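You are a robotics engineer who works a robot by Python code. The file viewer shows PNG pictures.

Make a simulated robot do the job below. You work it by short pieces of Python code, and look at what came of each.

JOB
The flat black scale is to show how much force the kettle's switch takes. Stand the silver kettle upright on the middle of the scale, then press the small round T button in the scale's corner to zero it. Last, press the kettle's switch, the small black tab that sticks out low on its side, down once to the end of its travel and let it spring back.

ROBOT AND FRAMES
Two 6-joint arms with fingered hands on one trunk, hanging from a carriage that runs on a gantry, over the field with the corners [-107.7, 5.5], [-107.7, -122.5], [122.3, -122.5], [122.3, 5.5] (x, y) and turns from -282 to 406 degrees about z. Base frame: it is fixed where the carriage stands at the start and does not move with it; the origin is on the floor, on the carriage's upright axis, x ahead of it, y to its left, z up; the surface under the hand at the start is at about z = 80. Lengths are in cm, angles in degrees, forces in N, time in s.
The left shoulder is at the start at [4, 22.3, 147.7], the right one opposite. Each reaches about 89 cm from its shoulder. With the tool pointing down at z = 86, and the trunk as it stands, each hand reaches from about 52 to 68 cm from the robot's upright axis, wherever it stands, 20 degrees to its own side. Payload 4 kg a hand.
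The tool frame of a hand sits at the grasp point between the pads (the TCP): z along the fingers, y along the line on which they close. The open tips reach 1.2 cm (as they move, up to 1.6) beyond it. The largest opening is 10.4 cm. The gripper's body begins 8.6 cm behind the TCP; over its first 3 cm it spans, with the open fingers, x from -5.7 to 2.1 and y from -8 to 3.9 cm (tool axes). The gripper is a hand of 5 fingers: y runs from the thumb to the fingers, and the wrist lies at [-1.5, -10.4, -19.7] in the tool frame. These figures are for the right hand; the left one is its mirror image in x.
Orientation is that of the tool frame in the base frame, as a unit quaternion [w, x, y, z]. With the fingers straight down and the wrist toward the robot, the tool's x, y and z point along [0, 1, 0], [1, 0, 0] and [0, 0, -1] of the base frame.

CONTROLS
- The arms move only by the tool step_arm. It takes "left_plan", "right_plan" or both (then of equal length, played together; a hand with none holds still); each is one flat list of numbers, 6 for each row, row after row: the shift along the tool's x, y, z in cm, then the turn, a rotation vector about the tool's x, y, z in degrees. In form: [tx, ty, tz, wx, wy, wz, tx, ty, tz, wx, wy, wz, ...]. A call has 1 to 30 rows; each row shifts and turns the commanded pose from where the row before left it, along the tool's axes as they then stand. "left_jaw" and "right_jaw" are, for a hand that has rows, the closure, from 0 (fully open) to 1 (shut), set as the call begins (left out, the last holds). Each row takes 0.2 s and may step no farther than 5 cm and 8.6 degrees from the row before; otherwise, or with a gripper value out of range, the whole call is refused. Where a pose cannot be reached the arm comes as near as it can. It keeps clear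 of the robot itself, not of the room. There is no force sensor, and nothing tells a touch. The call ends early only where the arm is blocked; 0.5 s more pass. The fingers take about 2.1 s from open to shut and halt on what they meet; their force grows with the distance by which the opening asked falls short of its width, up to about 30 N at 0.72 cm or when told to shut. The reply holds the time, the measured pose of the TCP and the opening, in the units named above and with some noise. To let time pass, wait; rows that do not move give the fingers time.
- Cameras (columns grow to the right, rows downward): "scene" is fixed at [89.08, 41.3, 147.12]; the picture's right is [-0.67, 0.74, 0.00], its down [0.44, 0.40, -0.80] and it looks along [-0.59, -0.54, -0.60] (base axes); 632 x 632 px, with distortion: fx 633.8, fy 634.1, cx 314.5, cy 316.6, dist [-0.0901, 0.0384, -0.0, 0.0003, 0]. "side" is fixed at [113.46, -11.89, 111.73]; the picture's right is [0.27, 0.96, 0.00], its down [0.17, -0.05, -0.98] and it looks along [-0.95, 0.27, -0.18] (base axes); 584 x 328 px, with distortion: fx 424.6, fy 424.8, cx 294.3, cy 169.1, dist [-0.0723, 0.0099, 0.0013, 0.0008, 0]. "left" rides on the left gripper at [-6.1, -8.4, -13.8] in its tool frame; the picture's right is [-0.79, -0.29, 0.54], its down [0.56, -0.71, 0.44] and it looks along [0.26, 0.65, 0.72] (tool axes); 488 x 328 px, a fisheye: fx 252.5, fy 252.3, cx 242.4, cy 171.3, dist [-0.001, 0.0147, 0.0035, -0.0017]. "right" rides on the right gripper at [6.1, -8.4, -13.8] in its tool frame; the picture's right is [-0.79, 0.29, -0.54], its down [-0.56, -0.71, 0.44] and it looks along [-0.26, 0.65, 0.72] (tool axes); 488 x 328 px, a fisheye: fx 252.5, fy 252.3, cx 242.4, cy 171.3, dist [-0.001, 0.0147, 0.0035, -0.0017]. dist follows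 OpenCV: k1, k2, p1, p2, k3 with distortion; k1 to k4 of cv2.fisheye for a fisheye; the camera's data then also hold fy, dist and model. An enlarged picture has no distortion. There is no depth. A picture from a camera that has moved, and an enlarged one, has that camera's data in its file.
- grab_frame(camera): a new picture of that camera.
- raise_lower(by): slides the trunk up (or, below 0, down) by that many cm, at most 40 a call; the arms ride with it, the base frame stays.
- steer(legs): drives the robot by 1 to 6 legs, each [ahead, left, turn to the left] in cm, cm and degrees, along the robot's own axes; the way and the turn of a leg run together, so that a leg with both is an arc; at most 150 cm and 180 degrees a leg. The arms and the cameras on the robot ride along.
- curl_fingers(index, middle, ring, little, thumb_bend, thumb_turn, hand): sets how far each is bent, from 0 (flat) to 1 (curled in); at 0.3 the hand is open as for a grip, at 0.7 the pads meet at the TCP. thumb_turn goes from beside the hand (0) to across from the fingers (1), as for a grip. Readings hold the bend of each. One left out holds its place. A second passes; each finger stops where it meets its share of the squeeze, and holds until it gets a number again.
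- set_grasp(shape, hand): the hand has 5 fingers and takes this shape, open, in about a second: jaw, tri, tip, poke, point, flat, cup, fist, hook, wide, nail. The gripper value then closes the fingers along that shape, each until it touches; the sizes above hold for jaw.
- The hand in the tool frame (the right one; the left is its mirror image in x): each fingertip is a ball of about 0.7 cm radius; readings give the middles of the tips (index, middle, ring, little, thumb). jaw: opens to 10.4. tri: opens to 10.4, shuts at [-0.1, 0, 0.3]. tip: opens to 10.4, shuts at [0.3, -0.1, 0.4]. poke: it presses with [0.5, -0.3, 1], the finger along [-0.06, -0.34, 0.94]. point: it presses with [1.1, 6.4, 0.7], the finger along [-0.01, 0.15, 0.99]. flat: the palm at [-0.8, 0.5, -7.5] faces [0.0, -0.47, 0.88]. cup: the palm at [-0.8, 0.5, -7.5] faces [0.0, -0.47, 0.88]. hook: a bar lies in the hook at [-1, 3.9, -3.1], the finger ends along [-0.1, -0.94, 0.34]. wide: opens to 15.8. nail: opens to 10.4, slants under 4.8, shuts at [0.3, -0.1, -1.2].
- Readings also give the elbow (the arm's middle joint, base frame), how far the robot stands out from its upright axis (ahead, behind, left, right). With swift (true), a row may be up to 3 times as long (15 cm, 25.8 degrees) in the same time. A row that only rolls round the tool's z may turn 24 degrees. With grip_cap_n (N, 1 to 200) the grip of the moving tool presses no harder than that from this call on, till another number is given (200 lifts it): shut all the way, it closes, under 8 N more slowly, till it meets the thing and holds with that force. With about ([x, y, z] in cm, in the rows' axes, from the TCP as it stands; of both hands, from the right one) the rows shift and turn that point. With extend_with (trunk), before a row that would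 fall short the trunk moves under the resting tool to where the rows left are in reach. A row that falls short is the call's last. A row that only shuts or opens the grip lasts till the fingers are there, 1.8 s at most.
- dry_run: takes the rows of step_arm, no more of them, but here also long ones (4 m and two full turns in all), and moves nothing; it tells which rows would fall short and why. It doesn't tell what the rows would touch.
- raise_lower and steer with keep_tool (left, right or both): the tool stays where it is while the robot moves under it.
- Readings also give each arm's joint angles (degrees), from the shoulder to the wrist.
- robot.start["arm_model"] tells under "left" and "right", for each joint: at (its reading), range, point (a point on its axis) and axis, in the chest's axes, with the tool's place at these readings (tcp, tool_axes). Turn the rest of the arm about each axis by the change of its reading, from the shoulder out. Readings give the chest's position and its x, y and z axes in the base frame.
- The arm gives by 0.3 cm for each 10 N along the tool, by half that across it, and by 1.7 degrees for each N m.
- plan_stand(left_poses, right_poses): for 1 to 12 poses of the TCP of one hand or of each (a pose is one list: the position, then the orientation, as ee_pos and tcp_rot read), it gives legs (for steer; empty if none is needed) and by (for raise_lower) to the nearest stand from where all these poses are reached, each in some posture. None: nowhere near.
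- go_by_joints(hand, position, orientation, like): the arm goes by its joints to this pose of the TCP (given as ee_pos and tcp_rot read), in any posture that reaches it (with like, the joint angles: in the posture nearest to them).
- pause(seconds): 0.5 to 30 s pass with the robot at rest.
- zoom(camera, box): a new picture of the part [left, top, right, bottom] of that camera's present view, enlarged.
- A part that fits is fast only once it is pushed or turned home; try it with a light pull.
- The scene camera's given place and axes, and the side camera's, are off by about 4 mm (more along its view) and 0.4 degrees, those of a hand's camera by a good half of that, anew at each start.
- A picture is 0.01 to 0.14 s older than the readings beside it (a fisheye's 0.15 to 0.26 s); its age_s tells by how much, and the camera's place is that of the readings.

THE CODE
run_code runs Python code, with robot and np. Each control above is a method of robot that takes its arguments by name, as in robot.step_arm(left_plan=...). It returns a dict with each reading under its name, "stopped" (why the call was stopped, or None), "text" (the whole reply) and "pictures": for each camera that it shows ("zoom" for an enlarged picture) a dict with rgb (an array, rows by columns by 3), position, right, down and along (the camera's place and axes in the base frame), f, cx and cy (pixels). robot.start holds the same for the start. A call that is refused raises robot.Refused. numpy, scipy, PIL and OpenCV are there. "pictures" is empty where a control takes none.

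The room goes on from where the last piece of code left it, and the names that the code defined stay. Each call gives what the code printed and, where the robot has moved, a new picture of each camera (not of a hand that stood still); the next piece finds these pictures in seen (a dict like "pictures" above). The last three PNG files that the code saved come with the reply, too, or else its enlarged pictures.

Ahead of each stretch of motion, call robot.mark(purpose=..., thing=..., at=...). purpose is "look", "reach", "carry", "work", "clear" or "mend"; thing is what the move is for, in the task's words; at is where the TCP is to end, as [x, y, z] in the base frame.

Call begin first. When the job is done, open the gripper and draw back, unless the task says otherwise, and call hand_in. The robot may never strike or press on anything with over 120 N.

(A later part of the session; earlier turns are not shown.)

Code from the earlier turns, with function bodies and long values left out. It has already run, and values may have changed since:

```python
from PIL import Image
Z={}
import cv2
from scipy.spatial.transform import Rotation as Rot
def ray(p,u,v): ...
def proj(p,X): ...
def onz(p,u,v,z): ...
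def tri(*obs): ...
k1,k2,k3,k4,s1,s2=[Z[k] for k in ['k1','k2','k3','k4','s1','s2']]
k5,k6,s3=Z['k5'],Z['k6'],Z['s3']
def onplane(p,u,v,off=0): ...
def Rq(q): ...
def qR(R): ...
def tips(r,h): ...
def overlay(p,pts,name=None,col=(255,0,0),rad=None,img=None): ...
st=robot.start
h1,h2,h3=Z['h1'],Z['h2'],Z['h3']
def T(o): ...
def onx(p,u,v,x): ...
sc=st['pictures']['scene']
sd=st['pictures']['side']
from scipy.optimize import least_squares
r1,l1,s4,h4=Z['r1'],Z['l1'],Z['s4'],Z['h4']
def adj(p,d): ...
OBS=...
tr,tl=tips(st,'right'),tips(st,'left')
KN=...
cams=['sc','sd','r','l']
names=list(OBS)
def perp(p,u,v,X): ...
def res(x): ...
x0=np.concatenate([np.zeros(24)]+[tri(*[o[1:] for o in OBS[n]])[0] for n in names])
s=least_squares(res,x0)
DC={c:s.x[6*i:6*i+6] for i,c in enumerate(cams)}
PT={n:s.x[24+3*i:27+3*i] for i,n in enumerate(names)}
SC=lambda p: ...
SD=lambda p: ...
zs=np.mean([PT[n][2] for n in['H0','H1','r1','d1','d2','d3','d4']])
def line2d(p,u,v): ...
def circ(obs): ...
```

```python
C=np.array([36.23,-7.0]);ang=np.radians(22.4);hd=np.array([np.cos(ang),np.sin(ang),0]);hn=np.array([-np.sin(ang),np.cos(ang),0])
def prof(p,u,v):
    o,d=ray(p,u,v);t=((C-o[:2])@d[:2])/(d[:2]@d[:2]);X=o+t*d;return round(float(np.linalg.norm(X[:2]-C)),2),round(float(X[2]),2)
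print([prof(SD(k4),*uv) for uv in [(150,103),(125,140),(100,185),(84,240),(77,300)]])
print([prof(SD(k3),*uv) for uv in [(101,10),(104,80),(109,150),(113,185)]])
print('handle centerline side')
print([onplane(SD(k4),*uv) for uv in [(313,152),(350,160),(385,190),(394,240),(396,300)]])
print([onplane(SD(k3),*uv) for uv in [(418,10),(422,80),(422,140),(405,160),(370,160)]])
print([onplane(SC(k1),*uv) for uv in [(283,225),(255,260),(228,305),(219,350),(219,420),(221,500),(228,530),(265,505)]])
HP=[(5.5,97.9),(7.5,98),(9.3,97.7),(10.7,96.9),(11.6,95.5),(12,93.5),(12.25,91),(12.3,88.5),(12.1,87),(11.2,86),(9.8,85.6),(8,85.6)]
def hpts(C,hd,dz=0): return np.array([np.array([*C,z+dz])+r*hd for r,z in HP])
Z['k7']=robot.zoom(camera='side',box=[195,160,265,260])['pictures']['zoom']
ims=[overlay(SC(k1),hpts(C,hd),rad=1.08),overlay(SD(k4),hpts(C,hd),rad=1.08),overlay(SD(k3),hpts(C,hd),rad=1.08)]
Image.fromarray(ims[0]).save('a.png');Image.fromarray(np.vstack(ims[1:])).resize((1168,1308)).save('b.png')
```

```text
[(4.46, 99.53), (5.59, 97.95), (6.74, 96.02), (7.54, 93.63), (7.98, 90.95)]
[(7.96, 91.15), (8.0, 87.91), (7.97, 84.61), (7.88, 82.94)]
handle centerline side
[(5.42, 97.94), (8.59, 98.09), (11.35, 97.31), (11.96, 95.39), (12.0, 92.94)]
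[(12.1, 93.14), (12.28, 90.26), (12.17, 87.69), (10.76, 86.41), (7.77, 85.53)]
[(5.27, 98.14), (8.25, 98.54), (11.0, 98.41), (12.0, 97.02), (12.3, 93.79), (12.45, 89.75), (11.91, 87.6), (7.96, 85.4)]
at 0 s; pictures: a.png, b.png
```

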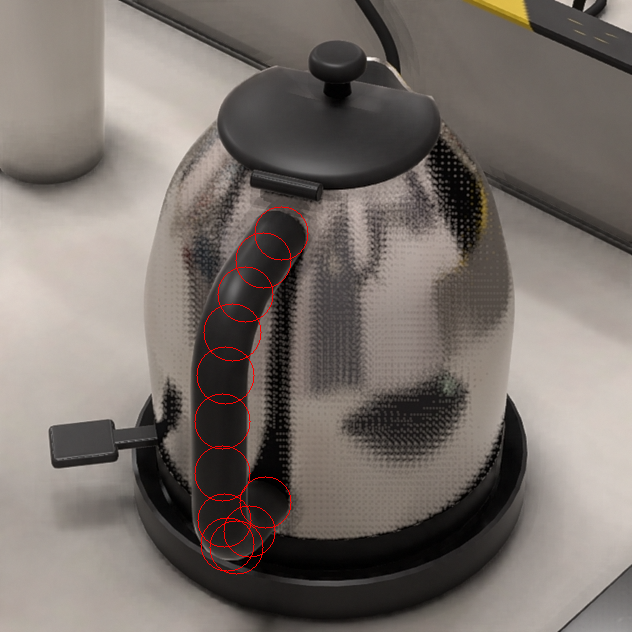

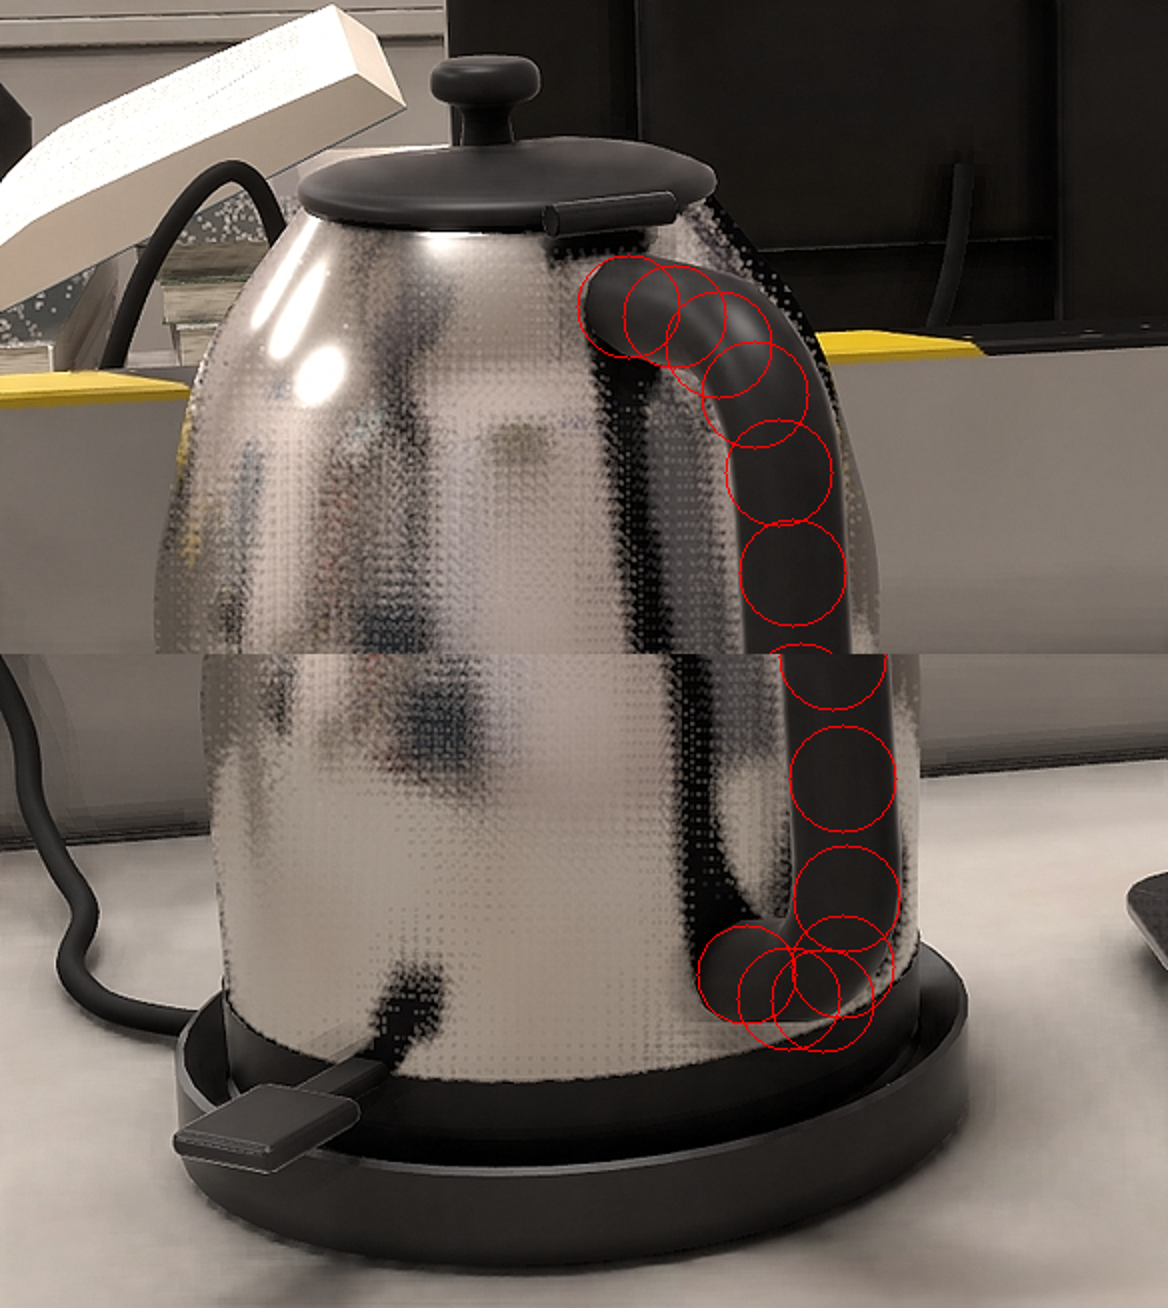

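```python
HP=[(5.5,97.9),(7.5,98.1),(9.3,97.95),(10.8,97.2),(11.7,95.6),(12,93.5),(12.2,91),(12.25,88.5),(11.7,87),(10,86.2),(8,85.6)]
AM=st['arm_model']
def fk(h,q,full=False):
    m=AM[h];R=np.eye(3);t=np.zeros(3);pts=[]
    for i in range(7):
        p=np.array(m['point'][i]);pts.append(R@p+t)
        a=np.array(m['axis'][i])
        if not a.any(): continue
        Ri=Rot.from_rotvec(a/np.linalg.norm(a)*np.radians(q[i]-m['at'][i])).as_matrix()
        t=t+R@(p-Ri@p);R=R@Ri
    P=R@np.array(m['tcp'])+t;Rt=R@np.array(m['tool_axes']).T
    return (P,Rt,np.array(pts)) if full else (P,Rt)
def Rz(a): return Rot.from_euler('z',a,degrees=True).as_matrix()
IDX=[0,1,3,4,5,6]
def ik(h,P,R,stand,q0=None):
    c=np.array([stand[0],stand[1],stand[3]]);B=Rz(stand[2]);Pc=B.T@(np.array(P)-c);Rc=B.T@R
    q=np.array(AM[h]['at'] if q0 is None else q0,float);rg=np.array(AM[h]['range'])[IDX]
    def f(x):
        q[IDX]=x;p,r=fk(h,q);return np.r_[p-Pc,20*Rot.from_matrix(r@Rc.T).as_rotvec()]
    s=least_squares(f,np.clip(q[IDX],rg[:,0]+.1,rg[:,1]-.1),bounds=(rg[:,0],rg[:,1]));q[IDX]=s.x
    pts=fk(h,q,True)[2]@B.T+c
    return q.round(1),round(float(np.linalg.norm(s.fun)),2),pts
def Rside(psi):
    z=np.array([np.cos(np.radians(psi)),np.sin(np.radians(psi)),0]);x=np.array([0,0,1.]);return np.stack([x,np.cross(z,x),z],1)
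def Rdown(az,lean=0):
    y=np.array([np.cos(np.radians(az)),np.sin(np.radians(az)),0]);z=np.array([0,0,-1.]);R=np.stack([np.cross(y,z),y,z],1)
    return R@Rot.from_euler('x',-lean,degrees=True).as_matrix()
print(Rdown(0,20).round(2))
bar=np.array([*C,93.8])+12.1*hd
Rg=Rside(202);Pg=bar-Rg@np.array([0,.6,-5.4]);Pp=Pg+np.array([39.65-36.23,16+7,1])
Tb=np.array([30.86,10.49,82.05]);tab=np.array([39.65+8.8,16-6.8,85])
print(Pg,Pp)
for stand in [(90,-45,135,147.7),(85,-45,135,140),(95,-30,150,140),(90,-30,150,140),(70,-55,110,140),(100,-10,170,140)]:
    print(stand)
    for n,h,P,R in [('grasp','right',Pg,Rg),('place','right',Pp,Rg),('T L','left',Tb,Rdown(80,10)),('T R','right',Tb,Rdown(100,10)),('tab R','right',tab,Rdown(140,10)),('tab L','left',tab,Rdown(120,10))]:
        q,e,pts=ik(h,P,R,stand);print('  ',n,q,e,'elbow',pts[3].round(0),'wrist',pts[5].round(0))
```

```text
[[ 0.    0.94  0.34]
 [ 1.    0.    0.  ]
 [ 0.    0.34 -0.94]]
[42.63497815 -4.96823436 93.8       ] [46.05497815 18.03176564 94.8       ]
(90, -45, 135, 147.7)
   grasp [ 31.1  -7.5   0.   19.5 138.6 -38.5 -65.4] 2.57 elbow [ 85. -15. 120.] wrist [66. -8. 96.]
   place [ 41.1   4.9   0.   22.  118.2 -29.8 -35.6] 7.72 elbow [ 87.  -7. 124.] wrist [ 70.  10. 102.]
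   T L [ 48.2 -11.    0.   16.5  46.1 -22.3 -81.8] 16.71 elbow [ 57. -34. 127.] wrist [ 41. -15. 107.]
   T R [ 44.8 -17.1   0.    2.  -96.2 -25.  121.6] 18.55 elbow [ 78. -16. 126.] wrist [ 54.  -6. 109.]
   tab R [  42.7   -3.6    0.     7.2 -164.     1.8  160.5] 2.52 elbow [ 83. -10. 125.] wrist [ 62.   0. 104.]
   tab L [  42.4  -14.7    0.     6.5 -164.    -0.5  153. ] 6.98 elbow [ 60. -34. 125.] wrist [ 55. -10. 106.]
(85, -45, 135, 140)
   grasp [  9.5  -9.1   0.   69.  102.1 -28.8 -24. ] 0.0 elbow [ 88. -24. 107.] wrist [65. -7. 92.]
   place [ 42.4   9.9   0.   20.8 123.7 -42.7 -36.2] 2.11 elbow [ 84.  -4. 117.] wrist [69. 14. 96.]
   T L [ 51.8 -13.9   0.   15.9  39.5 -26.9 -73.1] 10.65 elbow [ 52. -32. 122.] wrist [ 36. -12. 103.]
   T R [ 48.1 -18.4   0.    2.  -86.7 -31.  111.7] 11.05 elbow [ 72. -15. 120.] wrist [ 48.  -5. 104.]
   tab R [ 23.8 -14.1   0.   54.8 -17.4 -32.6   5.8] 0.0 elbow [ 81. -21. 111.] wrist [ 60.   2. 103.]
   tab L [  46.8  -21.9    0.    15.3  144.4   18.6 -155.9] 0.88 elbow [ 58. -31. 120.] wrist [ 54.  -4. 103.]
(95, -30, 150, 140)
   grasp [  6.3 -14.2   0.   65.3 138.  -19.7 -64.2] 0.0 elbow [ 93. -13. 107.] wrist [65. -7. 92.]
   place [ 18.9   8.1   0.   56.6 132.4 -24.  -37. ] 0.0 elbow [ 93.   2. 109.] wrist [68. 16. 93.]
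   T L [ 52.1 -14.4   0.   16.5  41.1 -34.9 -84.4] 11.24 elbow [ 60. -26. 122.] wrist [ 39. -10. 104.]
   T R [ 48.3 -19.4   0.    2.  -80.  -39.8 116.8] 10.89 elbow [ 74.  -5. 121.] wrist [ 48.  -1. 104.]
   tab R [ 15.8 -19.9   0.   59.3 -46.1 -34.6  36.4] 0.0 elbow [ 87. -13. 110.] wrist [ 60.   2. 103.]
   tab L [ 52.2 -23.    0.    2.   36.9 -12.4 -53. ] 4.03 elbow [ 64. -22. 123.] wrist [ 50.  -5. 100.]
(90, -30, 150, 140)
   grasp [ -3.3 -14.3   0.   79.3 122.4 -18.3 -48.6] 0.0 elbow [ 92. -16. 107.] wrist [65. -7. 92.]
   place [  9.9  11.3   0.   69.2 129.1 -21.6 -29.5] 0.0 elbow [ 93.   2. 107.] wrist [68. 16. 93.]
   T L [ 50.9 -16.4   0.   16.4  39.8 -36.1 -83.1] 8.68 elbow [ 56. -25. 122.] wrist [ 36.  -8. 103.]
   T R [ 46.9 -19.4   0.    2.  -79.6 -43.7 116.4] 7.44 elbow [ 70.  -6. 120.] wrist [ 44.  -1. 103.]
   tab R [  7.3 -19.9   0.   72.4 -39.7 -36.5  27.1] 0.0 elbow [ 86. -15. 108.] wrist [ 60.   2. 103.]
   tab L [ 30.2 -23.    0.   39.5  27.9 -32.9 -48.2] 7.28 elbow [ 66. -26. 114.] wrist [46. -8. 98.]
(70, -55, 110, 140)
   grasp [ 23.2  -9.6   0.   49.2  95.4 -50.7 -22.3] 0.0 elbow [ 79. -30. 110.] wrist [65. -7. 92.]
   place [ 49.1  -1.3   0.   21.9  95.3 -40.9 -19.1] 8.3 elbow [ 79. -18. 120.] wrist [ 69.   7. 101.]
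   T L [ 50.5  -4.9   0.   15.6  38.1 -22.1 -56.2] 5.15 elbow [ 41. -31. 121.] wrist [ 30.  -8. 101.]
   T R [  47.8  -23.     0.    18.7  121.9   24.2 -117.8] 11.49 elbow [ 68. -24. 121.] wrist [ 46.  -9. 104.]
   tab R [ 44.1 -16.5   0.   24.   11.4 -25.6 -31.5] 0.0 elbow [ 72. -23. 118.] wrist [ 60.   2. 103.]
   tab L [ 46.  -21.5   0.    2.  -89.3 -27.3  95.7] 1.42 elbow [ 51. -31. 120.] wrist [ 53.  -5. 103.]
(100, -10, 170, 140)
   grasp [ -1.  -23.    0.   81.5 116.   -0.8 -49.5] 4.58 elbow [ 95.  -0. 108.] wrist [65. -3. 97.]
   place [ -0.4 -10.3   0.   77.3  19.4  14.8  60.9] 0.0 elbow [ 96.   7. 106.] wrist [68. 16. 93.]
   T L [ 52.1 -17.8   0.   16.5  38.9 -44.5 -96. ] 11.69 elbow [ 67. -16. 122.] wrist [ 42.  -7. 105.]
   T R [ 48.7 -19.4   0.    2.  -70.2 -52.5 124.3] 9.37 elbow [ 72.   6. 121.] wrist [ 46.   2. 104.]
   tab R [  8.7 -23.    0.   61.1 -69.5 -41.1  68. ] 1.89 elbow [ 90.   1. 109.] wrist [ 60.   3. 101.]
   tab L [ 23.6 -23.    0.   55.4  24.6 -50.5 -59. ] 3.44 elbow [ 79. -15. 112.] wrist [ 51.  -7. 100.]
at 0 s; pictures: none, as the robot has not moved
```

```python
import itertools,time
def Rpoke(h,az,lean,roll):
    # roll>0 leans the wrist to the hand's outer side
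    R=Rdown(az,lean);s=1 if h=='left' else -1
    ax=np.array([np.cos(np.radians(az)),np.sin(np.radians(az)),0])
    return Rot.from_rotvec(-s*np.radians(roll)*ax).as_matrix()@R
print(Rpoke('left',0,0,20).round(2))
TIPL=np.array([-1.1,6.4,.7]);TIPR=np.array([1.1,6.4,.7])
def marg(q,e):
    if e>.05: return -e
    return min(q[1]+23,q[3]-15,abs(q[5])+5,115-abs(q[5]))
t0=time.time();out=[]
qg=[5,-10,0,70,110,-25,-30]
for hdg in (115,130,145):
  for x in (65,72,80):
    for y in (-44,-36,-28):
      for z in (140,146):
        stand=(x,y,hdg,z);m=[]
        for P in (Pg,Pp):
            q,e,_=ik('right',P,Rg,stand,qg);m.append(marg(q,e))
        if min(m)<3: continue
        R=Rpoke('left',hdg-25,10,10);q,e,_=ik('left',Tb-R@TIPL,R,stand);m.append(marg(q,e))
        R=Rpoke('left',hdg-30,10,0);q,e,_=ik('left',tab-R@TIPL,R,stand);m.append(marg(q,e))
        R=Rpoke('right',hdg+15,10,0);q,e,_=ik('right',tab-R@TIPR,R,stand);m.append(marg(q,e))
        print(stand,np.round(m,1))
print(time.time()-t0)
```

```text
[[ 0.    1.    0.  ]
 [ 0.94  0.   -0.34]
 [-0.34  0.   -0.94]]
(65, -36, 115, 140) [ 7.5 26.8 19.2 -4.  -2.6]
(65, -28, 115, 146) [ 6.8 24.  24.4 -1.5 -3.7]
(65, -44, 130, 140) [ 27.1  36.6  -0.4 -11.6  24.6]
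(65, -36, 130, 140) [ 18.7  42.2   0.6 -10.7  14.2]
(65, -36, 130, 146) [21.7 36.6  4.  -8.5 16. ]
(65, -28, 130, 140) [ 9.7 37.8  3.9 -9.1  1.3]
(65, -28, 130, 146) [14.7 36.4  7.2 -7.   6. ]
(72, -44, 130, 140) [18.5 25.1  6.1 -8.1 15.8]
(72, -36, 130, 140) [10.1 34.3  8.5 -7.2  5.3]
(72, -36, 130, 146) [15.  25.1 10.9 -5.2  8.5]
(72, -28, 130, 146) [ 8.1 29.4 14.8 -3.8 -0.5]
(80, -36, 130, 140) [ 3.6 27.  16.6 -2.8 -0.6]
(80, -28, 130, 146) [ 3.3 23.  22.4  0.8 -3.1]
(65, -44, 145, 140) [ 30.7  44.8  -3.5 -14.3  39.5]
(65, -44, 145, 146) [ 39.3  11.7  -4.6 -11.6  35.1]
(65, -36, 145, 140) [ 30.4  40.4  -7.4 -13.6  39.2]
(65, -36, 145, 146) [31.6 43.  -1.  -9.4 35.3]
(65, -28, 145, 146) [ 22.7  45.7  -3.5 -10.3  24.2]
(72, -44, 145, 140) [ 27.2  41.9  -2.6 -11.   40.5]
(72, -36, 145, 140) [ 23.4  35.7  -4.  -11.7  29.1]
(72, -36, 145, 146) [25.5 39.4 -1.  -7.  28.1]
(72, -28, 145, 140) [ 12.1  29.3  -2.3 -11.7  14.7]
(72, -28, 145, 146) [16.9 41.3 -0.3 -9.3 16.6]
(80, -44, 145, 140) [25.  30.8 -5.2 -6.7 30.7]
(80, -36, 145, 140) [ 15.2  34.    0.5 -10.5  20. ]
(80, -36, 145, 146) [19.8 26.9 -3.1 -4.5 20.6]
(80, -28, 145, 140) [ 5.4 27.5  3.5 -8.4  6.8]
(80, -28, 145, 146) [12.  35.2  6.4 -6.4  9.9]
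10.701785326004028
at 0 s; pictures: none, as the robot has not moved
```

```python
lp=st['pictures']['left'];rp=st['pictures']['right']
for uv in [(215,132),(256,98),(300,62),(385,3),(420,22)]: print('L floor',uv,onz(lp,*uv,0).round(0))
for uv in [(20,70),(95,27),(165,52),(285,122)]: print('R floor',uv,onz(rp,*uv,0).round(0))
print('side cam seen at',proj(rp,[[113.46,-11.89,111.73],[113.46,-11.89,50],[113.46,-11.89,0]]),proj(lp,[[89,41,100],[89,41,0]]))
def onX(p,u,v,x):
    o,d=ray(p,u,v);return (o+d*(x-o[0])/d[0]).round(1)
print('monitor',onX(sd,354,76,-4),onX(sd,354,168,-4),'partition',onX(sd,470,167,10),onX(sd,100,182,11),onX(sc,490,297,11))
print(tri((sc,632,116),(sd,280,74)))
print('bottle label',onX(sc,165,200,31.8),onX(sc,160,165,31.8))
Z['m']=robot.zoom(camera='side',box=[380,60,560,260])['pictures']['zoom']
def arc(p0,leg,n=8):
    x,y,h=p0;out=[]
    for i in range(n*20):
        hm=np.radians(h+leg[2]/(n*40));d=np.array(leg[:2])/(n*20)
        x+=d[0]*np.cos(hm)-d[1]*np.sin(hm);y+=d[0]*np.sin(hm)+d[1]*np.cos(hm);h+=leg[2]/(n*20)
        if i%20==19: out.append((x,y,h))
    return out
def legto(p0,p1):
    th=np.radians(p1[2]-p0[2]);d=Rz(-p0[2]-np.degrees(th)/2)[:2,:2]@(np.array(p1[:2])-p0[:2])
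    k=1 if abs(th)<1e-6 else (th/2)/np.sin(th/2);return [float(d[0]*k),float(d[1]*k),float(np.degrees(th))]
p0=(-.29,-.27,0);p1=(48,-18,40);p2=(72,-35,128)
for a,b in((p0,p1),(p1,p2)):
    L=legto(a,b);print(L)
    for x,y,h in arc(a,L):
        f=lambda v:(np.array([x,y])+Rz(h)[:2,:2]@v).round(0)
        print(round(x),round(y),round(h),'Ltips',f([60,38]),'Lthumb',f([47.5,32]),'Lelb',f([12.7,27.7]),'Rtips',f([65,-30]),'Rthumb',f([52.5,-25]),'Relb',f([17,-20.5]))
```

```text
L floor (215, 132) [201.  76.   0.]
L floor (256, 98) [204.  34.   0.]
L floor (300, 62) [209. -11.   0.]
L floor (385, 3) [ 213. -108.    0.]
L floor (420, 22) [ 169. -103.    0.]
R floor (20, 70) [117.  87.   0.]
R floor (95, 27) [184.  87.   0.]
R floor (165, 52) [205.  33.   0.]
R floor (285, 122) [227. -79.   0.]
side cam seen at [[294.52307143 -47.32739765]
 [179.65352893 111.11569708]
 [145.10122481 172.56995419]] [[158.83423366  90.65719116]
 [321.93438814 230.13999112]]
monitor [ -4.   39.5 116.5] [-4.  40.2 89. ] partition [10.  71.3 90.2] [ 11.  -29.3  91.7] [11.   7.6 90.6]
(array([ -4.54,  16.91, 117.29]), [0.58, 0.58])
bottle label [ 31.8 -46.1  97. ] [ 31.8 -46.1 103.6]
[40.1236131395047, -33.86035602318032, 40.0]
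5 -4 5 Ltips [61. 39.] Lthumb [49. 32.] Lelb [15. 24.] Rtips [ 72. -28.] Rthumb [ 59. -25.] Relb [ 24. -23.]
10 -8 10 Ltips [63. 40.] Lthumb [52. 32.] Lelb [18. 22.] Rtips [ 80. -26.] Rthumb [ 66. -23.] Relb [ 31. -25.]
16 -11 15 Ltips [64. 41.] Lthumb [54. 32.] Lelb [21. 19.] Rtips [ 87. -23.] Rthumb [ 73. -21.] Relb [ 38. -26.]
22 -13 20 Ltips [66. 43.] Lthumb [56. 33.] Lelb [25. 17.] Rtips [ 94. -19.] Rthumb [ 80. -19.] Relb [ 45. -27.]
29 -15 25 Ltips [67. 44.] Lthumb [58. 34.] Lelb [28. 15.] Rtips [100. -15.] Rthumb [ 87. -16.] Relb [ 53. -27.]
35 -17 30 Ltips [68. 46.] Lthumb [60. 35.] Lelb [32. 14.] Rtips [106. -10.] Rthumb [ 93. -12.] Relb [ 60. -26.]
41 -18 35 Ltips [69. 48.] Lthumb [62. 36.] Lelb [36. 12.] Rtips [112.  -5.] Rthumb [99. -8.] Relb [ 67. -25.]
48 -18 40 Ltips [70. 50.] Lthumb [64. 37.] Lelb [40. 11.] Rtips [117.   1.] Rthumb [104.  -3.] Relb [ 74. -23.]
[-15.917198930665847, -28.35111216526509, 88.0]
49 -22 51 Ltips [57. 49.] Lthumb [54. 35.] Lelb [36.  5.] Rtips [113.  10.] Rthumb [102.   3.] Relb [ 76. -22.]
51 -26 62 Ltips [46. 45.] Lthumb [45. 31.] Lelb [32. -1.] Rtips [108.  18.] Rthumb [98.  9.] Relb [ 77. -20.]
53 -29 73 Ltips [35. 40.] Lthumb [37. 26.] Lelb [31. -8.] Rtips [101.  25.] Rthumb [93. 14.] Relb [ 78. -18.]
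57 -31 84 Ltips [25. 32.] Lthumb [30. 19.] Lelb [ 30. -16.] Rtips [93. 30.] Rthumb [87. 18.] Relb [ 79. -17.]
60 -33 95 Ltips [17. 23.] Lthumb [24. 11.] Lelb [ 31. -23.] Rtips [84. 34.] Rthumb [80. 21.] Relb [ 79. -15.]
64 -35 106 Ltips [11. 13.] Lthumb [20.  2.] Lelb [ 34. -30.] Rtips [75. 36.] Rthumb [73. 23.] Relb [ 79. -13.]
68 -35 117 Ltips [7. 1.] Lthumb [18. -7.] Lelb [ 38. -36.] Rtips [65. 36.] Rthumb [66. 23.] Relb [ 78. -11.]
72 -35 128 Ltips [  5. -11.] Lthumb [ 18. -17.] Lelb [ 42. -42.] Rtips [56. 35.] Rthumb [59. 22.] Relb [78. -9.]
at 0 s; pictures: 019_zoom.png
```

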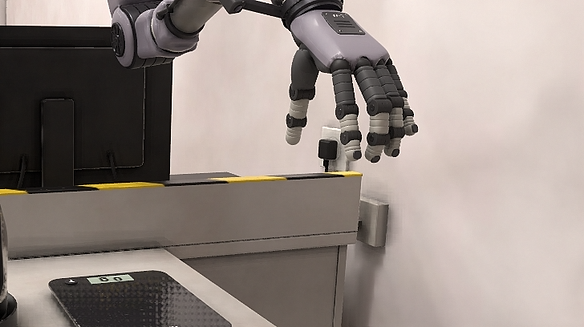

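```python
robot.mark(purpose='reach',thing='silver kettle',at=[float(v) for v in Pg])
L=legto((-.29,-.27,0),(50,-18,40))
r=robot.steer(legs=[L]);print(L,r['text'])
```

```text
[42.04171422325192, -34.558487723978054, 40.0] time: 3.4
left_ee_pos: [70.51, 40.47, 102.74]
left_tcp_rot: [0.001, 0.423, 0.906, 0.001]
left_opening: 10.37
left_shape: jaw
left_bend: [0.3, 0.3, 0.3, 0.3, 0.3, 0.98]
left_fingertips: [[-1.09, 5.83, 0.3], [1.0, 5.88, 0.37], [3.05, 5.89, 0.04], [5.49, 5.51, -1.82], [-0.01, -5.87, 0.2]]
left_joint angles: [9.9, 8.6, 0.0, 99.9, 7.9, -72.7, 1.6]
left_elbow: [42.41, 10.85, 114.66]
right_ee_pos: [110.85, -0.03, 100.04]
right_tcp_rot: [0.001, 0.423, 0.906, 0.0]
right_opening: 10.35
right_shape: jaw
right_bend: [0.3, 0.3, 0.3, 0.3, 0.3, 0.98]
right_fingertips: [[1.09, 5.8, 0.33], [-0.93, 5.92, 0.44], [-3.15, 5.93, 0.07], [-5.53, 5.53, -1.79], [0.02, -5.86, 0.19]]
right_joint angles: [17.4, -2.8, 0.0, 85.5, -2.9, -65.8, 0.2]
right_elbow: [76.36, -22.8, 115.74]
trunk travel left (down, up): [-65.0, 15.0]
robot x, y, heading: [50.21, -18.16, 40.2]
stands out: [66.0, 9.4, 38.1, 31.3]
chest position: [49.96, -18.38, 147.83]
chest axes: [[0.7665, 0.6422, 0.0001], [-0.6422, 0.7665, -0.0001], [-0.0001, 0.0, 1.0]]
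at 3 s; pictures: scene, right, left, side
```

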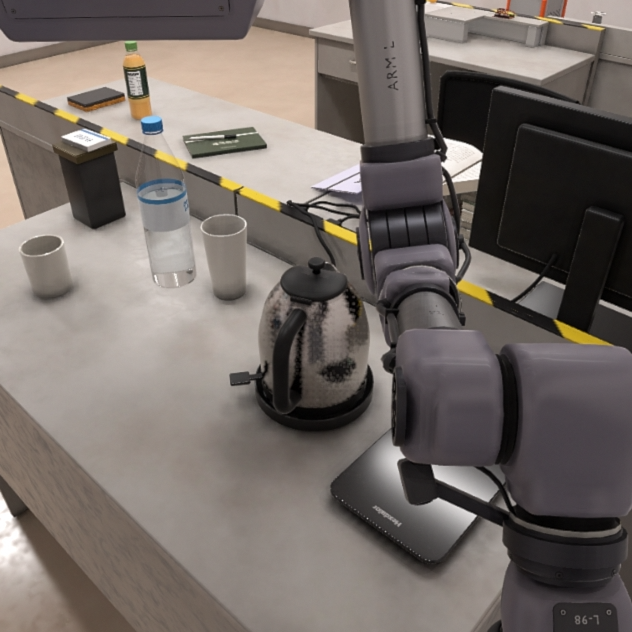

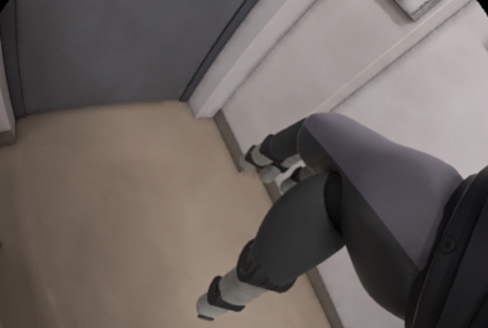

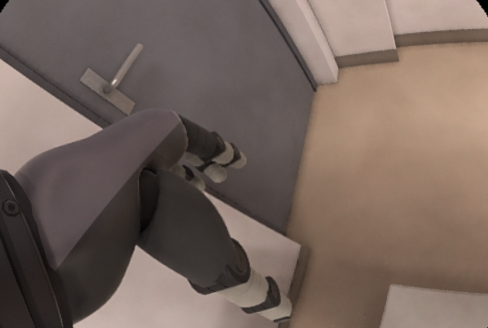

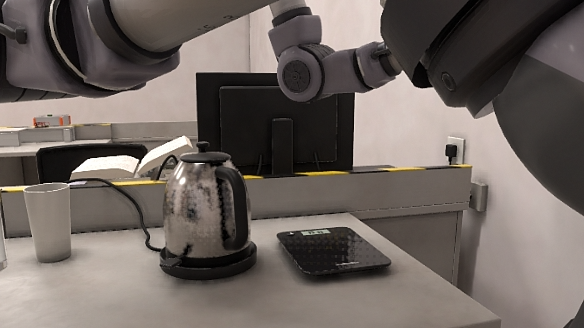

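```python
p=SC(seen['scene'])
print('bottle foot',onz(p,173,276,80).round(1),'cap',onX(p,151,121,31.5),onX(p,151,121,30))
print('monitor stand',onz(p,575,325,80).round(1),onX(p,603,212,0),tri((p,603,212),(SD(seen['side']),283,119)))
for stand in [(74,-35,125,147.7),(76,-33,128,147.7),(75,-31,126,147.7),(74,-32,124,147.7),(77,-34,130,147.7),(78,-33,132,147.7)]:
    print(stand,'Ltips',(np.array(stand[:2])+Rz(stand[2])[:2,:2]@[60,38]).round(0),'Lelb',(np.array(stand[:2])+Rz(stand[2])[:2,:2]@[12.7,27.7]).round(0))
    Rt=Rpoke('left',100,10,10);Rs=Rpoke('right',150,5,0)
    for n,h,P,R,q0 in [('grasp','right',Pg,Rg,qg),('place','right',Pp,Rg,qg),('T L','left',Tb-Rt@TIPL,Rt,None),('tab R','right',tab-Rs@TIPR,Rs,None)]:
        q,e,pts=ik(h,P,R,stand,q0);print('  ',n,q,e,'elbow',pts[3].round(0),'wrist',pts[5].round(0))
```

```text
bottle foot [ 31.1 -48.8  80. ] cap [ 31.5 -47.7 111.3] [ 30.  -50.  110.3]
monitor stand [-6.5 16.3 80. ] [  0.   17.2 104.9] (array([ -1.56,  16.89, 104.03]), [0.18, 0.18])
(74, -35, 125, 147.7) Ltips [ 8. -8.] Lelb [ 44. -40.]
   grasp [ -3.3 -12.2   0.   64.7 110.9 -43.1 -43.5] 0.0 elbow [ 83. -22. 114.] wrist [65. -7. 92.]
   place [ 31.8   4.7   0.   20.4 125.3 -54.3 -47. ] 1.02 elbow [ 80.  -0. 120.] wrist [68. 15. 95.]
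   T L [ 23.2  -3.9   0.   44.1  41.7 -32.5 -49.3] 0.0 elbow [ 46. -30. 117.] wrist [ 29. -10.  99.]
   tab R [ -2.4 -18.6   0.   80.8   3.5 -41.2 -33.9] 0.0 elbow [ 80. -24. 115.] wrist [ 66.   2. 104.]
(76, -33, 128, 147.7) Ltips [ 9. -9.] Lelb [ 46. -40.]
   grasp [ -4.1 -13.2   0.   64.3 114.4 -41.1 -47.6] 0.0 elbow [ 85. -20. 114.] wrist [65. -7. 92.]
   place [ 30.5   4.8   0.   19.9 129.5 -54.7 -50.3] 0.36 elbow [ 81.   1. 120.] wrist [68. 15. 94.]
   T L [ 25.5  -3.2   0.   40.7  45.4 -34.  -54.5] 0.0 elbow [ 47. -29. 118.] wrist [ 29. -10.  99.]
   tab R [ -4.2 -20.3   0.   81.5  -0.5 -39.1 -30.2] 0.0 elbow [ 81. -23. 115.] wrist [ 66.   2. 104.]
(75, -31, 126, 147.7) Ltips [ 9. -5.] Lelb [ 45. -37.]
   grasp [ -7.  -15.2   0.   66.3 110.9 -42.6 -47.1] 0.0 elbow [ 84. -21. 114.] wrist [65. -7. 92.]
   place [ 24.1   2.9   0.   31.6 125.2 -52.1 -45.5] 0.0 elbow [ 82.  -0. 118.] wrist [68. 16. 93.]
   T L [ 17.2  -1.8   0.   53.3  42.3 -36.7 -48.7] 0.0 elbow [ 48. -30. 116.] wrist [ 29. -10.  99.]
   tab R [ -7.  -23.    0.   83.5  -0.7 -39.2 -34.2] 0.01 elbow [ 80. -23. 116.] wrist [ 66.   2. 104.]
(74, -32, 124, 147.7) Ltips [ 9. -4.] Lelb [ 44. -37.]
   grasp [ -6.5 -14.9   0.   66.5 108.6 -43.8 -44.8] 0.0 elbow [ 83. -22. 114.] wrist [65. -7. 92.]
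   place [ 30.2   2.8   0.   20.3 126.  -56.2 -49.6] 0.16 elbow [ 81.   1. 120.] wrist [68. 16. 94.]
   T L [ 15.8  -1.8   0.   55.2  40.6 -35.7 -45.9] 0.0 elbow [ 47. -30. 115.] wrist [ 29. -10.  99.]
   tab R [ -6.  -22.4   0.   83.    1.2 -40.5 -36.4] 0.0 elbow [ 80. -24. 116.] wrist [ 66.   2. 104.]
(77, -34, 130, 147.7) Ltips [  9. -12.] Lelb [ 48. -42.]
   grasp [ -2.4 -11.9   0.   62.8 117.7 -39.9 -48.9] 0.0 elbow [ 85. -20. 114.] wrist [65. -7. 92.]
   place [ 30.9   6.    0.   19.7 130.9 -53.6 -50.2] 0.63 elbow [ 81.   1. 120.] wrist [68. 15. 94.]
   T L [ 38.2  -3.5   0.   18.5  58.3 -29.  -70. ] 0.08 elbow [ 44. -26. 123.] wrist [ 29. -10.  99.]
   tab R [ -2.8 -18.6   0.   80.3  -0.9 -38.7 -27. ] 0.0 elbow [ 82. -23. 115.] wrist [ 66.   2. 104.]
(78, -33, 132, 147.7) Ltips [ 10. -14.] Lelb [ 49. -42.]
   grasp [ -2.8 -12.1   0.   62.6 120.5 -38.9 -51.6] 0.0 elbow [ 86. -19. 114.] wrist [65. -7. 92.]
   place [ 30.2   6.3   0.   19.3 133.7 -54.1 -52.1] 0.26 elbow [ 81.   2. 120.] wrist [68. 16. 94.]
   T L [ 38.6  -3.9   0.   18.5  57.6 -29.7 -70.7] 0.47 elbow [ 45. -26. 123.] wrist [ 29. -11.  99.]
   tab R [ -3.7 -19.1   0.   80.8  -3.1 -37.7 -24.3] 0.0 elbow [ 83. -22. 115.] wrist [ 66.   2. 104.]
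at 3 s; pictures: none, as the robot has not moved
```

```python
M=np.array([39.65,16.0])
def placepose(turn,dz=1):
    return np.array([*M,0])+Rz(turn)@(Pg-np.array([*C,0]))+[0,0,dz],Rz(turn)@Rg
turn=-25
tb=np.array([*M,85])+11.3*np.array([np.cos(np.radians(-37.7+turn)),np.sin(np.radians(-37.7+turn)),0]);print(tb)
Pp2,Rp2=placepose(turn)
for stand in [(72,-33,120,147.7),(70,-34,116,147.7),(72,-35,117,147.7),(74,-33,124,147.7),(68,-35,112,147.7)]:
    print(stand,'Ltips',(np.array(stand[:2])+Rz(stand[2])[:2,:2]@[60,38]).round(0),'Lelb',(np.array(stand[:2])+Rz(stand[2])[:2,:2]@[12.7,27.7]).round(0))
    Rt=Rpoke('left',95,10,10);Rs=Rpoke('left',85,10,10)
    for n,h,P,R,q0 in [('grasp','right',Pg,Rg,qg),('place','right',Pp2,Rp2,qg),('T L','left',Tb-Rt@TIPL,Rt,None),('tab L','left',tb-Rs@TIPL,Rs,None)]:
        q,e,pts=ik(h,P,R,stand,q0);print('  ',n,q,e,'elbow',pts[3].round(0),'wrist',pts[5].round(0))
```

```text
[44.83273997  5.95862527 85.        ]
(72, -33, 120, 147.7) Ltips [ 9. -0.] Lelb [ 42. -36.]
   grasp [ -6.4 -14.9   0.   66.9 104.2 -46.5 -41.3] 0.0 elbow [ 82. -23. 114.] wrist [65. -7. 92.]
   place [  7.9  -4.5   0.   52.  143.7 -34.  -63.4] 0.0 elbow [ 83. -13. 114.] wrist [65.  4. 93.]
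   T L [ 14.    0.6   0.   58.   43.7 -38.  -47.6] 0.0 elbow [ 45. -31. 115.] wrist [ 27. -10.  99.]
   tab L [ -4.   -9.7   0.   84.3  31.7 -49.9 -48.4] 0.0 elbow [ 55. -37. 114.] wrist [ 38. -14. 101.]
(70, -34, 116, 147.7) Ltips [10.  3.] Lelb [ 40. -35.]
   grasp [ -5.9 -14.9   0.   66.9 100.4 -49.4 -38.4] 0.0 elbow [ 81. -25. 114.] wrist [65. -7. 92.]
   place [  9.6  -5.1   0.   50.7 137.3 -35.3 -58.5] 0.0 elbow [ 82. -14. 114.] wrist [65.  4. 93.]
   T L [ 10.    1.1   0.   62.9  40.9 -36.3 -42.1] 0.0 elbow [ 44. -32. 114.] wrist [ 27. -10.  99.]
   tab L [ -6.3 -10.    0.   86.3  29.8 -47.3 -45.1] 0.0 elbow [ 54. -38. 114.] wrist [ 38. -14. 101.]
(72, -35, 117, 147.7) Ltips [11.  1.] Lelb [ 42. -36.]
   grasp [ -2.5 -15.2   0.   62.9 102.2 -47.9 -40.2] 0.0 elbow [ 81. -24. 114.] wrist [65. -7. 92.]
   place [ 14.1  -5.3   0.   43.3 142.  -36.8 -63.5] 0.0 elbow [ 82. -13. 115.] wrist [65.  4. 93.]
   T L [ 14.9   1.9   0.   56.5  44.1 -36.1 -45.7] 0.0 elbow [ 44. -32. 115.] wrist [ 27. -10.  99.]
   tab L [ -2.8  -8.6   0.   83.1  31.4 -47.9 -45.4] 0.0 elbow [ 54. -38. 114.] wrist [ 38. -14. 101.]
(74, -33, 124, 147.7) Ltips [ 9. -5.] Lelb [ 44. -38.]
   grasp [ -5.3 -14.2   0.   65.7 108.9 -43.7 -44.2] 0.0 elbow [ 83. -22. 114.] wrist [65. -7. 92.]
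   place [  8.3  -3.3   0.   50.4 151.3 -33.8 -68.9] 0.0 elbow [ 84. -12. 114.] wrist [65.  4. 93.]
   T L [ 20.8  -0.5   0.   48.4  46.7 -38.3 -54.3] 0.0 elbow [ 45. -30. 117.] wrist [ 27. -10.  99.]
   tab L [  0.2 -10.1   0.   80.   32.7 -51.9 -51.6] 0.0 elbow [ 57. -36. 114.] wrist [ 38. -14. 101.]
(68, -35, 112, 147.7) Ltips [10.  6.] Lelb [ 38. -34.]
   grasp [ -5.  -14.8   0.   66.4  97.2 -52.4 -36. ] 0.0 elbow [ 79. -26. 114.] wrist [65. -7. 92.]
   place [ 11.8  -5.7   0.   48.4 132.1 -37.2 -54.8] 0.0 elbow [ 80. -15. 115.] wrist [65.  4. 93.]
   T L [  6.4   1.5   0.   66.9  37.9 -34.3 -36.5] 0.0 elbow [ 42. -34. 114.] wrist [ 27. -10.  99.]
   tab L [ -8.4 -10.5   0.   87.9  27.6 -44.6 -41.5] 0.0 elbow [ 52. -39. 114.] wrist [ 38. -14. 101.]
at 3 s; pictures: none, as the robot has not moved
```

```python
robot.mark(purpose='reach',thing='silver kettle',at=[float(v) for v in Pg])
L=legto((50.0,-18.3,40.0),(72.5,-35.5,120))
r=robot.steer(legs=[L]);print(L,r['stopped'])
r=robot.set_grasp(shape='hook',hand='right');print(r['text'])
```

```text
[-14.153632499370234, -27.309904025446915, 80.0] None
time: 8.9
left_ee_pos: [17.55, -5.91, 102.65]
left_tcp_rot: [0.0, -0.27, 0.963, -0.001]
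left_opening: 10.37
left_shape: jaw
left_bend: [0.3, 0.3, 0.3, 0.3, 0.3, 0.98]
left_fingertips: [[-1.09, 5.83, 0.3], [1.0, 5.88, 0.37], [3.05, 5.89, 0.04], [5.49, 5.51, -1.82], [-0.01, -5.87, 0.2]]
left_joint angles: [9.9, 8.6, 0.0, 99.9, 7.9, -72.7, 1.6]
left_elbow: [42.5, -38.34, 114.7]
right_ee_pos: [63.8, 27.71, 100.09]
right_tcp_rot: [0.0, -0.269, 0.963, -0.001]
right_opening: 4.01
right_shape: hook
right_bend: [0.58, 0.51, 0.54, 0.62, 0.78, 0.13]
right_fingertips: [[0.9, 3.44, -1.58], [-1.0, 3.81, -1.05], [-2.84, 3.39, -1.27], [-4.89, 2.44, -2.8], [4.77, 4.87, -4.22]]
right_joint angles: [17.4, -2.8, 0.0, 85.5, -2.9, -65.8, 0.3]
right_elbow: [81.21, -9.75, 115.73]
trunk travel left (down, up): [-65.0, 15.0]
robot x, y, heading: [72.7, -35.01, 120.9]
stands out: [66.2, 9.4, 38.1, 31.4]
chest position: [72.58, -35.19, 147.6]
chest axes: [[-0.5181, 0.8553, 0.0], [-0.8553, -0.5181, 0.0], [0.0, 0.0, 1.0]]
at 9 s; pictures: scene, right, left, side
```

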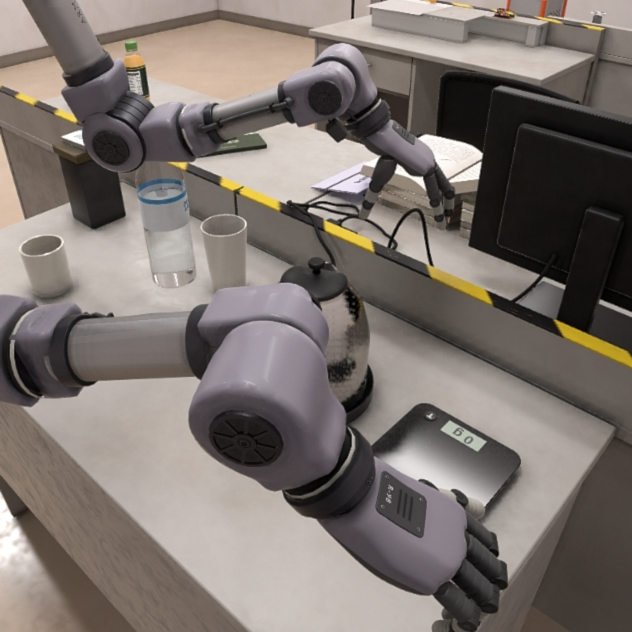

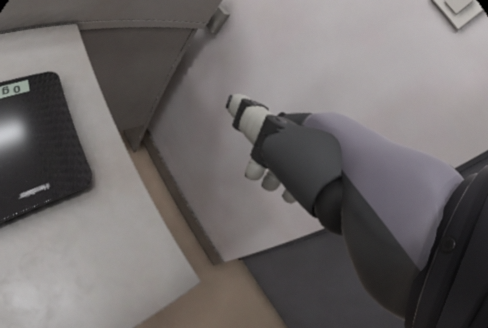

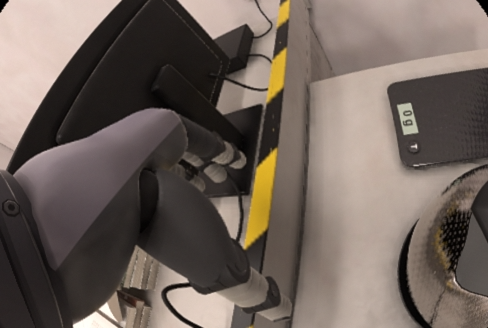

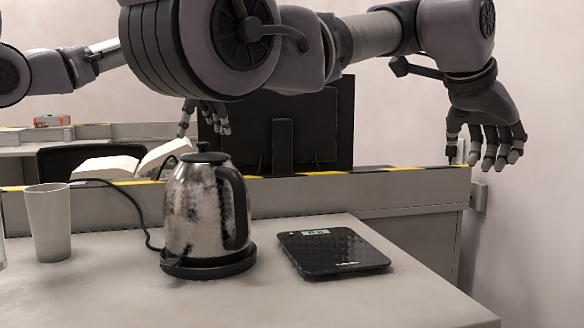

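```python
r9=r
Z['hk1']=robot.zoom(camera='side',box=[410,70,570,180])['pictures']['zoom']
Z['hk2']=robot.zoom(camera='scene',box=[360,462,530,632])['pictures']['zoom']
Z['l2']=robot.zoom(camera='left',box=[370,70,488,200])['pictures']['zoom']
Z['hk3']=robot.zoom(camera='right',box=[210,80,370,240])['pictures']['zoom']
Image.fromarray(overlay(SD(Z['hk1']),tips(r,'right'),rad=.7)).resize((1168,654)).save('a.png')
Image.fromarray(np.hstack([overlay(SC(Z['hk2']),tips(r,'right'),rad=.7),cv2.resize(overlay(Z['hk3'],tips(r,'right'),rad=.7),(632,632))])).save('b.png')
Image.fromarray(overlay(Z['l2'],np.array([PT[n] for n in ['T','d1','d2','d3','d4']]))).resize((976,976)).save('c.png')
```

```text
at 9 s; pictures: a.png, b.png, c.png
```

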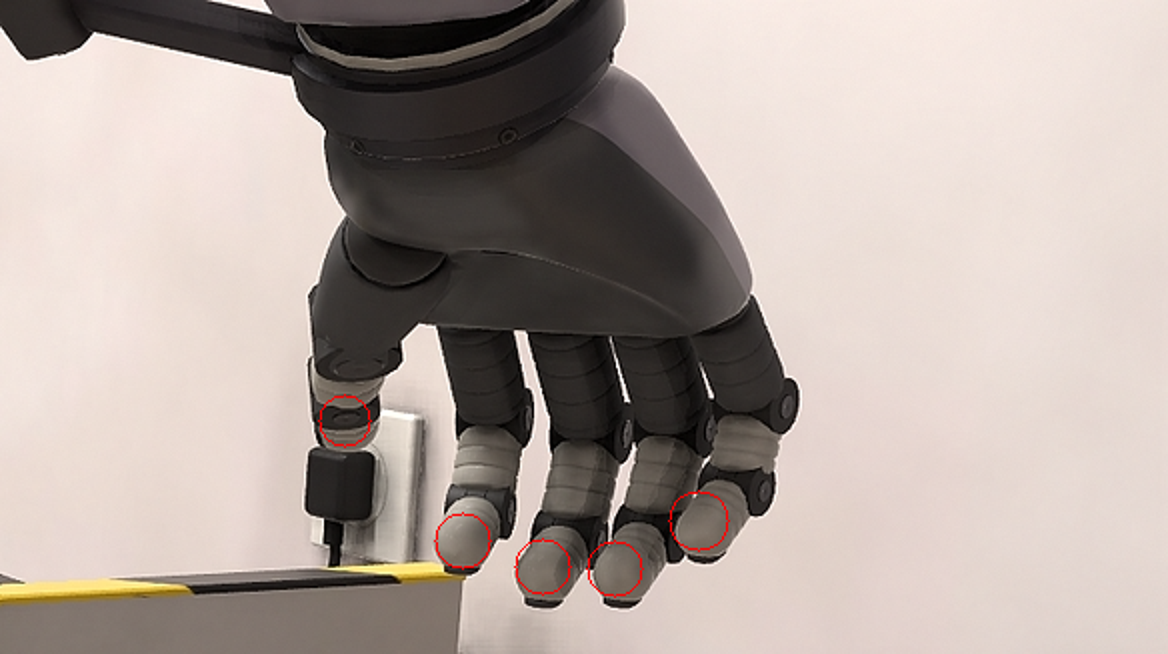

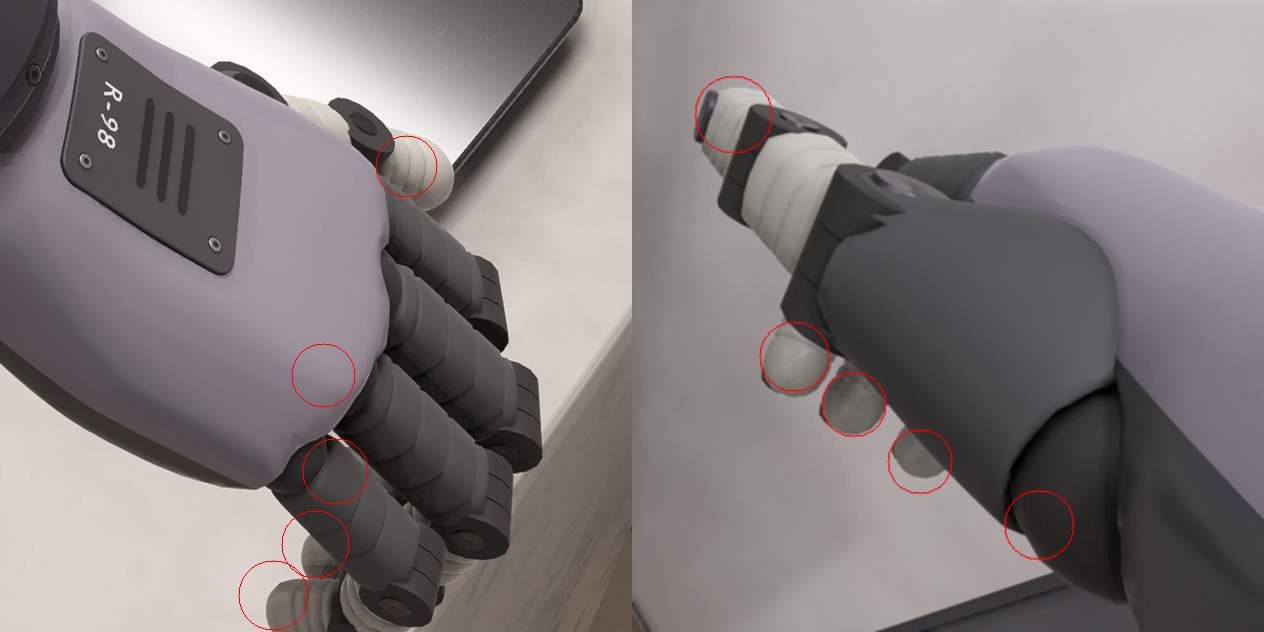

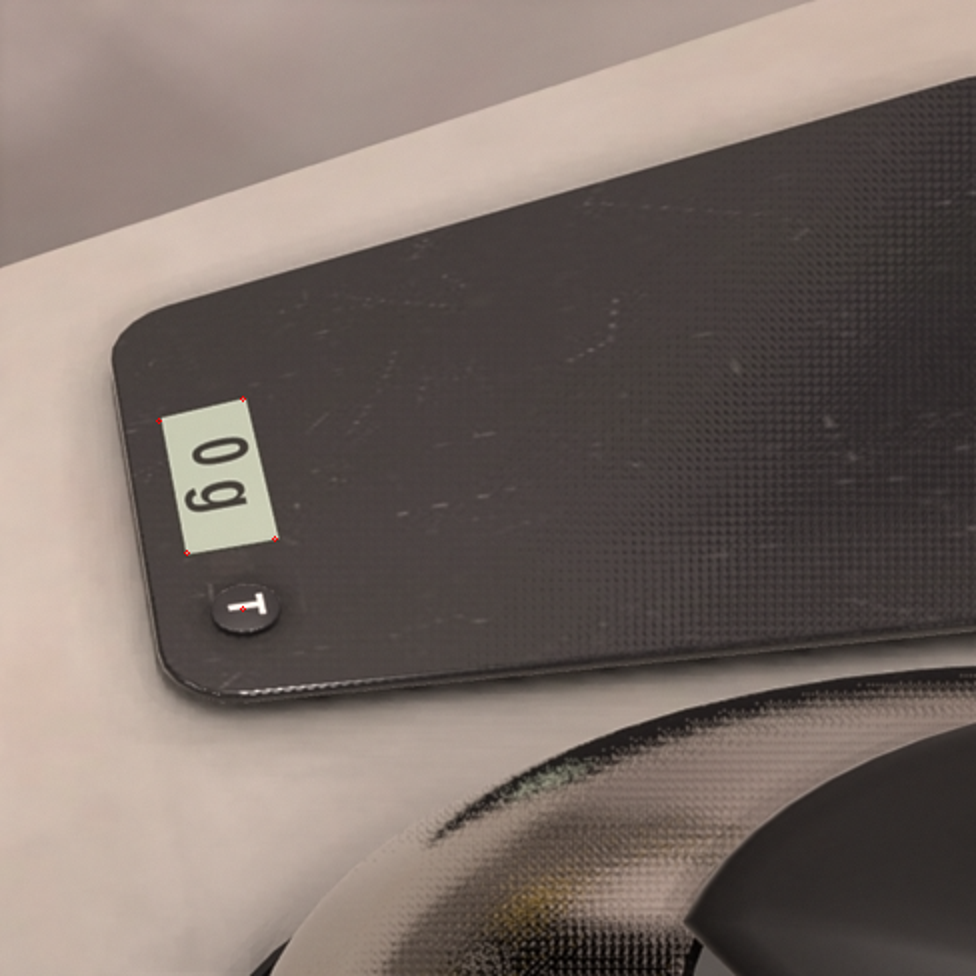

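```python
Rr=Rq(r9['right_tcp_rot']);Pr=np.array(r9['right_ee_pos'])
a,b,c=SD(Z['hk1']),SC(Z['hk2']),Z['hk3']
print('thumb MCP cap',T(tri((b,238,75),(c,191,139))))
print('thumb IP cap',T(tri((b,365,122),(c,130,93))))
print('thumb MCP under',T(tri((a,177,182),(c,150,235))))
print('little PIP',T(tri((a,394,202),(b,395,605))))
print('ring PIP',T(tri((a,354,215),(b,467,541))))
for n,uv,x in [('mid PIP',(314,216),-2.0),('idx PIP',(264,209),.4),('little DIP',(382,245),-5.9),('idx DIP',(254,255),.2)]: print(n,onx(a,*uv,x))
for n,uv,x in [('mid PIP',(512,452),-2.0),('idx PIP',(487,335),.4),('palm little edge',(240,487),-5.8),('palm little edge2',(130,450),-5.5)]: print(n,onx(b,*uv,x))
def ony(p,u,v,y):
    o,d=ray(p,u,v);o=(o-Pr)@Rr;d=d@Rr;return (o+d*(y-o[1])/d[1]).round(2)
for y in (0,1,2): print('palm pad edge',[ony(a,*uv,y) for uv in [(215,162),(260,166),(300,168),(340,168)]])
print('thumb web',[ony(a,*uv,0) for uv in [(208,162),(200,174),(196,187),(158,180),(157,150)]])
```

```text
thumb MCP cap (array([ 3.4 ,  0.7 , -7.94]), [0.14, 0.14])
thumb IP cap (array([ 4.16,  3.61, -6.01]), [0.19, 0.19])
thumb MCP under (array([ 2.64,  0.14, -6.15]), [0.02, 0.02])
little PIP (array([-6.07,  4.42, -5.48]), [0.02, 0.02])
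ring PIP (array([-4.  ,  5.92, -4.55]), [0.05, 0.05])
mid PIP [-2.    6.26 -4.33]
idx PIP [ 0.4   6.04 -4.52]
little DIP [-5.9   3.74 -3.49]
idx DIP [ 0.2   4.58 -2.29]
mid PIP [-2.    6.87 -4.53]
idx PIP [ 0.4   6.42 -4.77]
palm little edge [-5.8   1.3  -7.99]
palm little edge2 [-5.5  -0.72 -8.04]
palm pad edge [array([ 0.79,  0.  , -7.25]), array([-1.33,  0.  , -7.18]), array([-3.12,  0.  , -7.18]), array([-4.82,  0.  , -7.28])]
palm pad edge [array([ 1.17,  1.  , -7.18]), array([-0.98,  1.  , -7.1 ]), array([-2.8 ,  1.  , -7.11]), array([-4.53,  1.  , -7.2 ])]
palm pad edge [array([ 1.55,  2.  , -7.11]), array([-0.63,  2.  , -7.03]), array([-2.48,  2.  , -7.03]), array([-4.24,  2.  , -7.13])]
thumb web [array([ 1.12,  0.  , -7.24]), array([ 1.47,  0.  , -6.64]), array([ 1.61,  0.  , -5.99]), array([ 3.54,  0.  , -6.21]), array([ 3.69,  0.  , -7.7 ])]
at 9 s; pictures: none, as the robot has not moved
```

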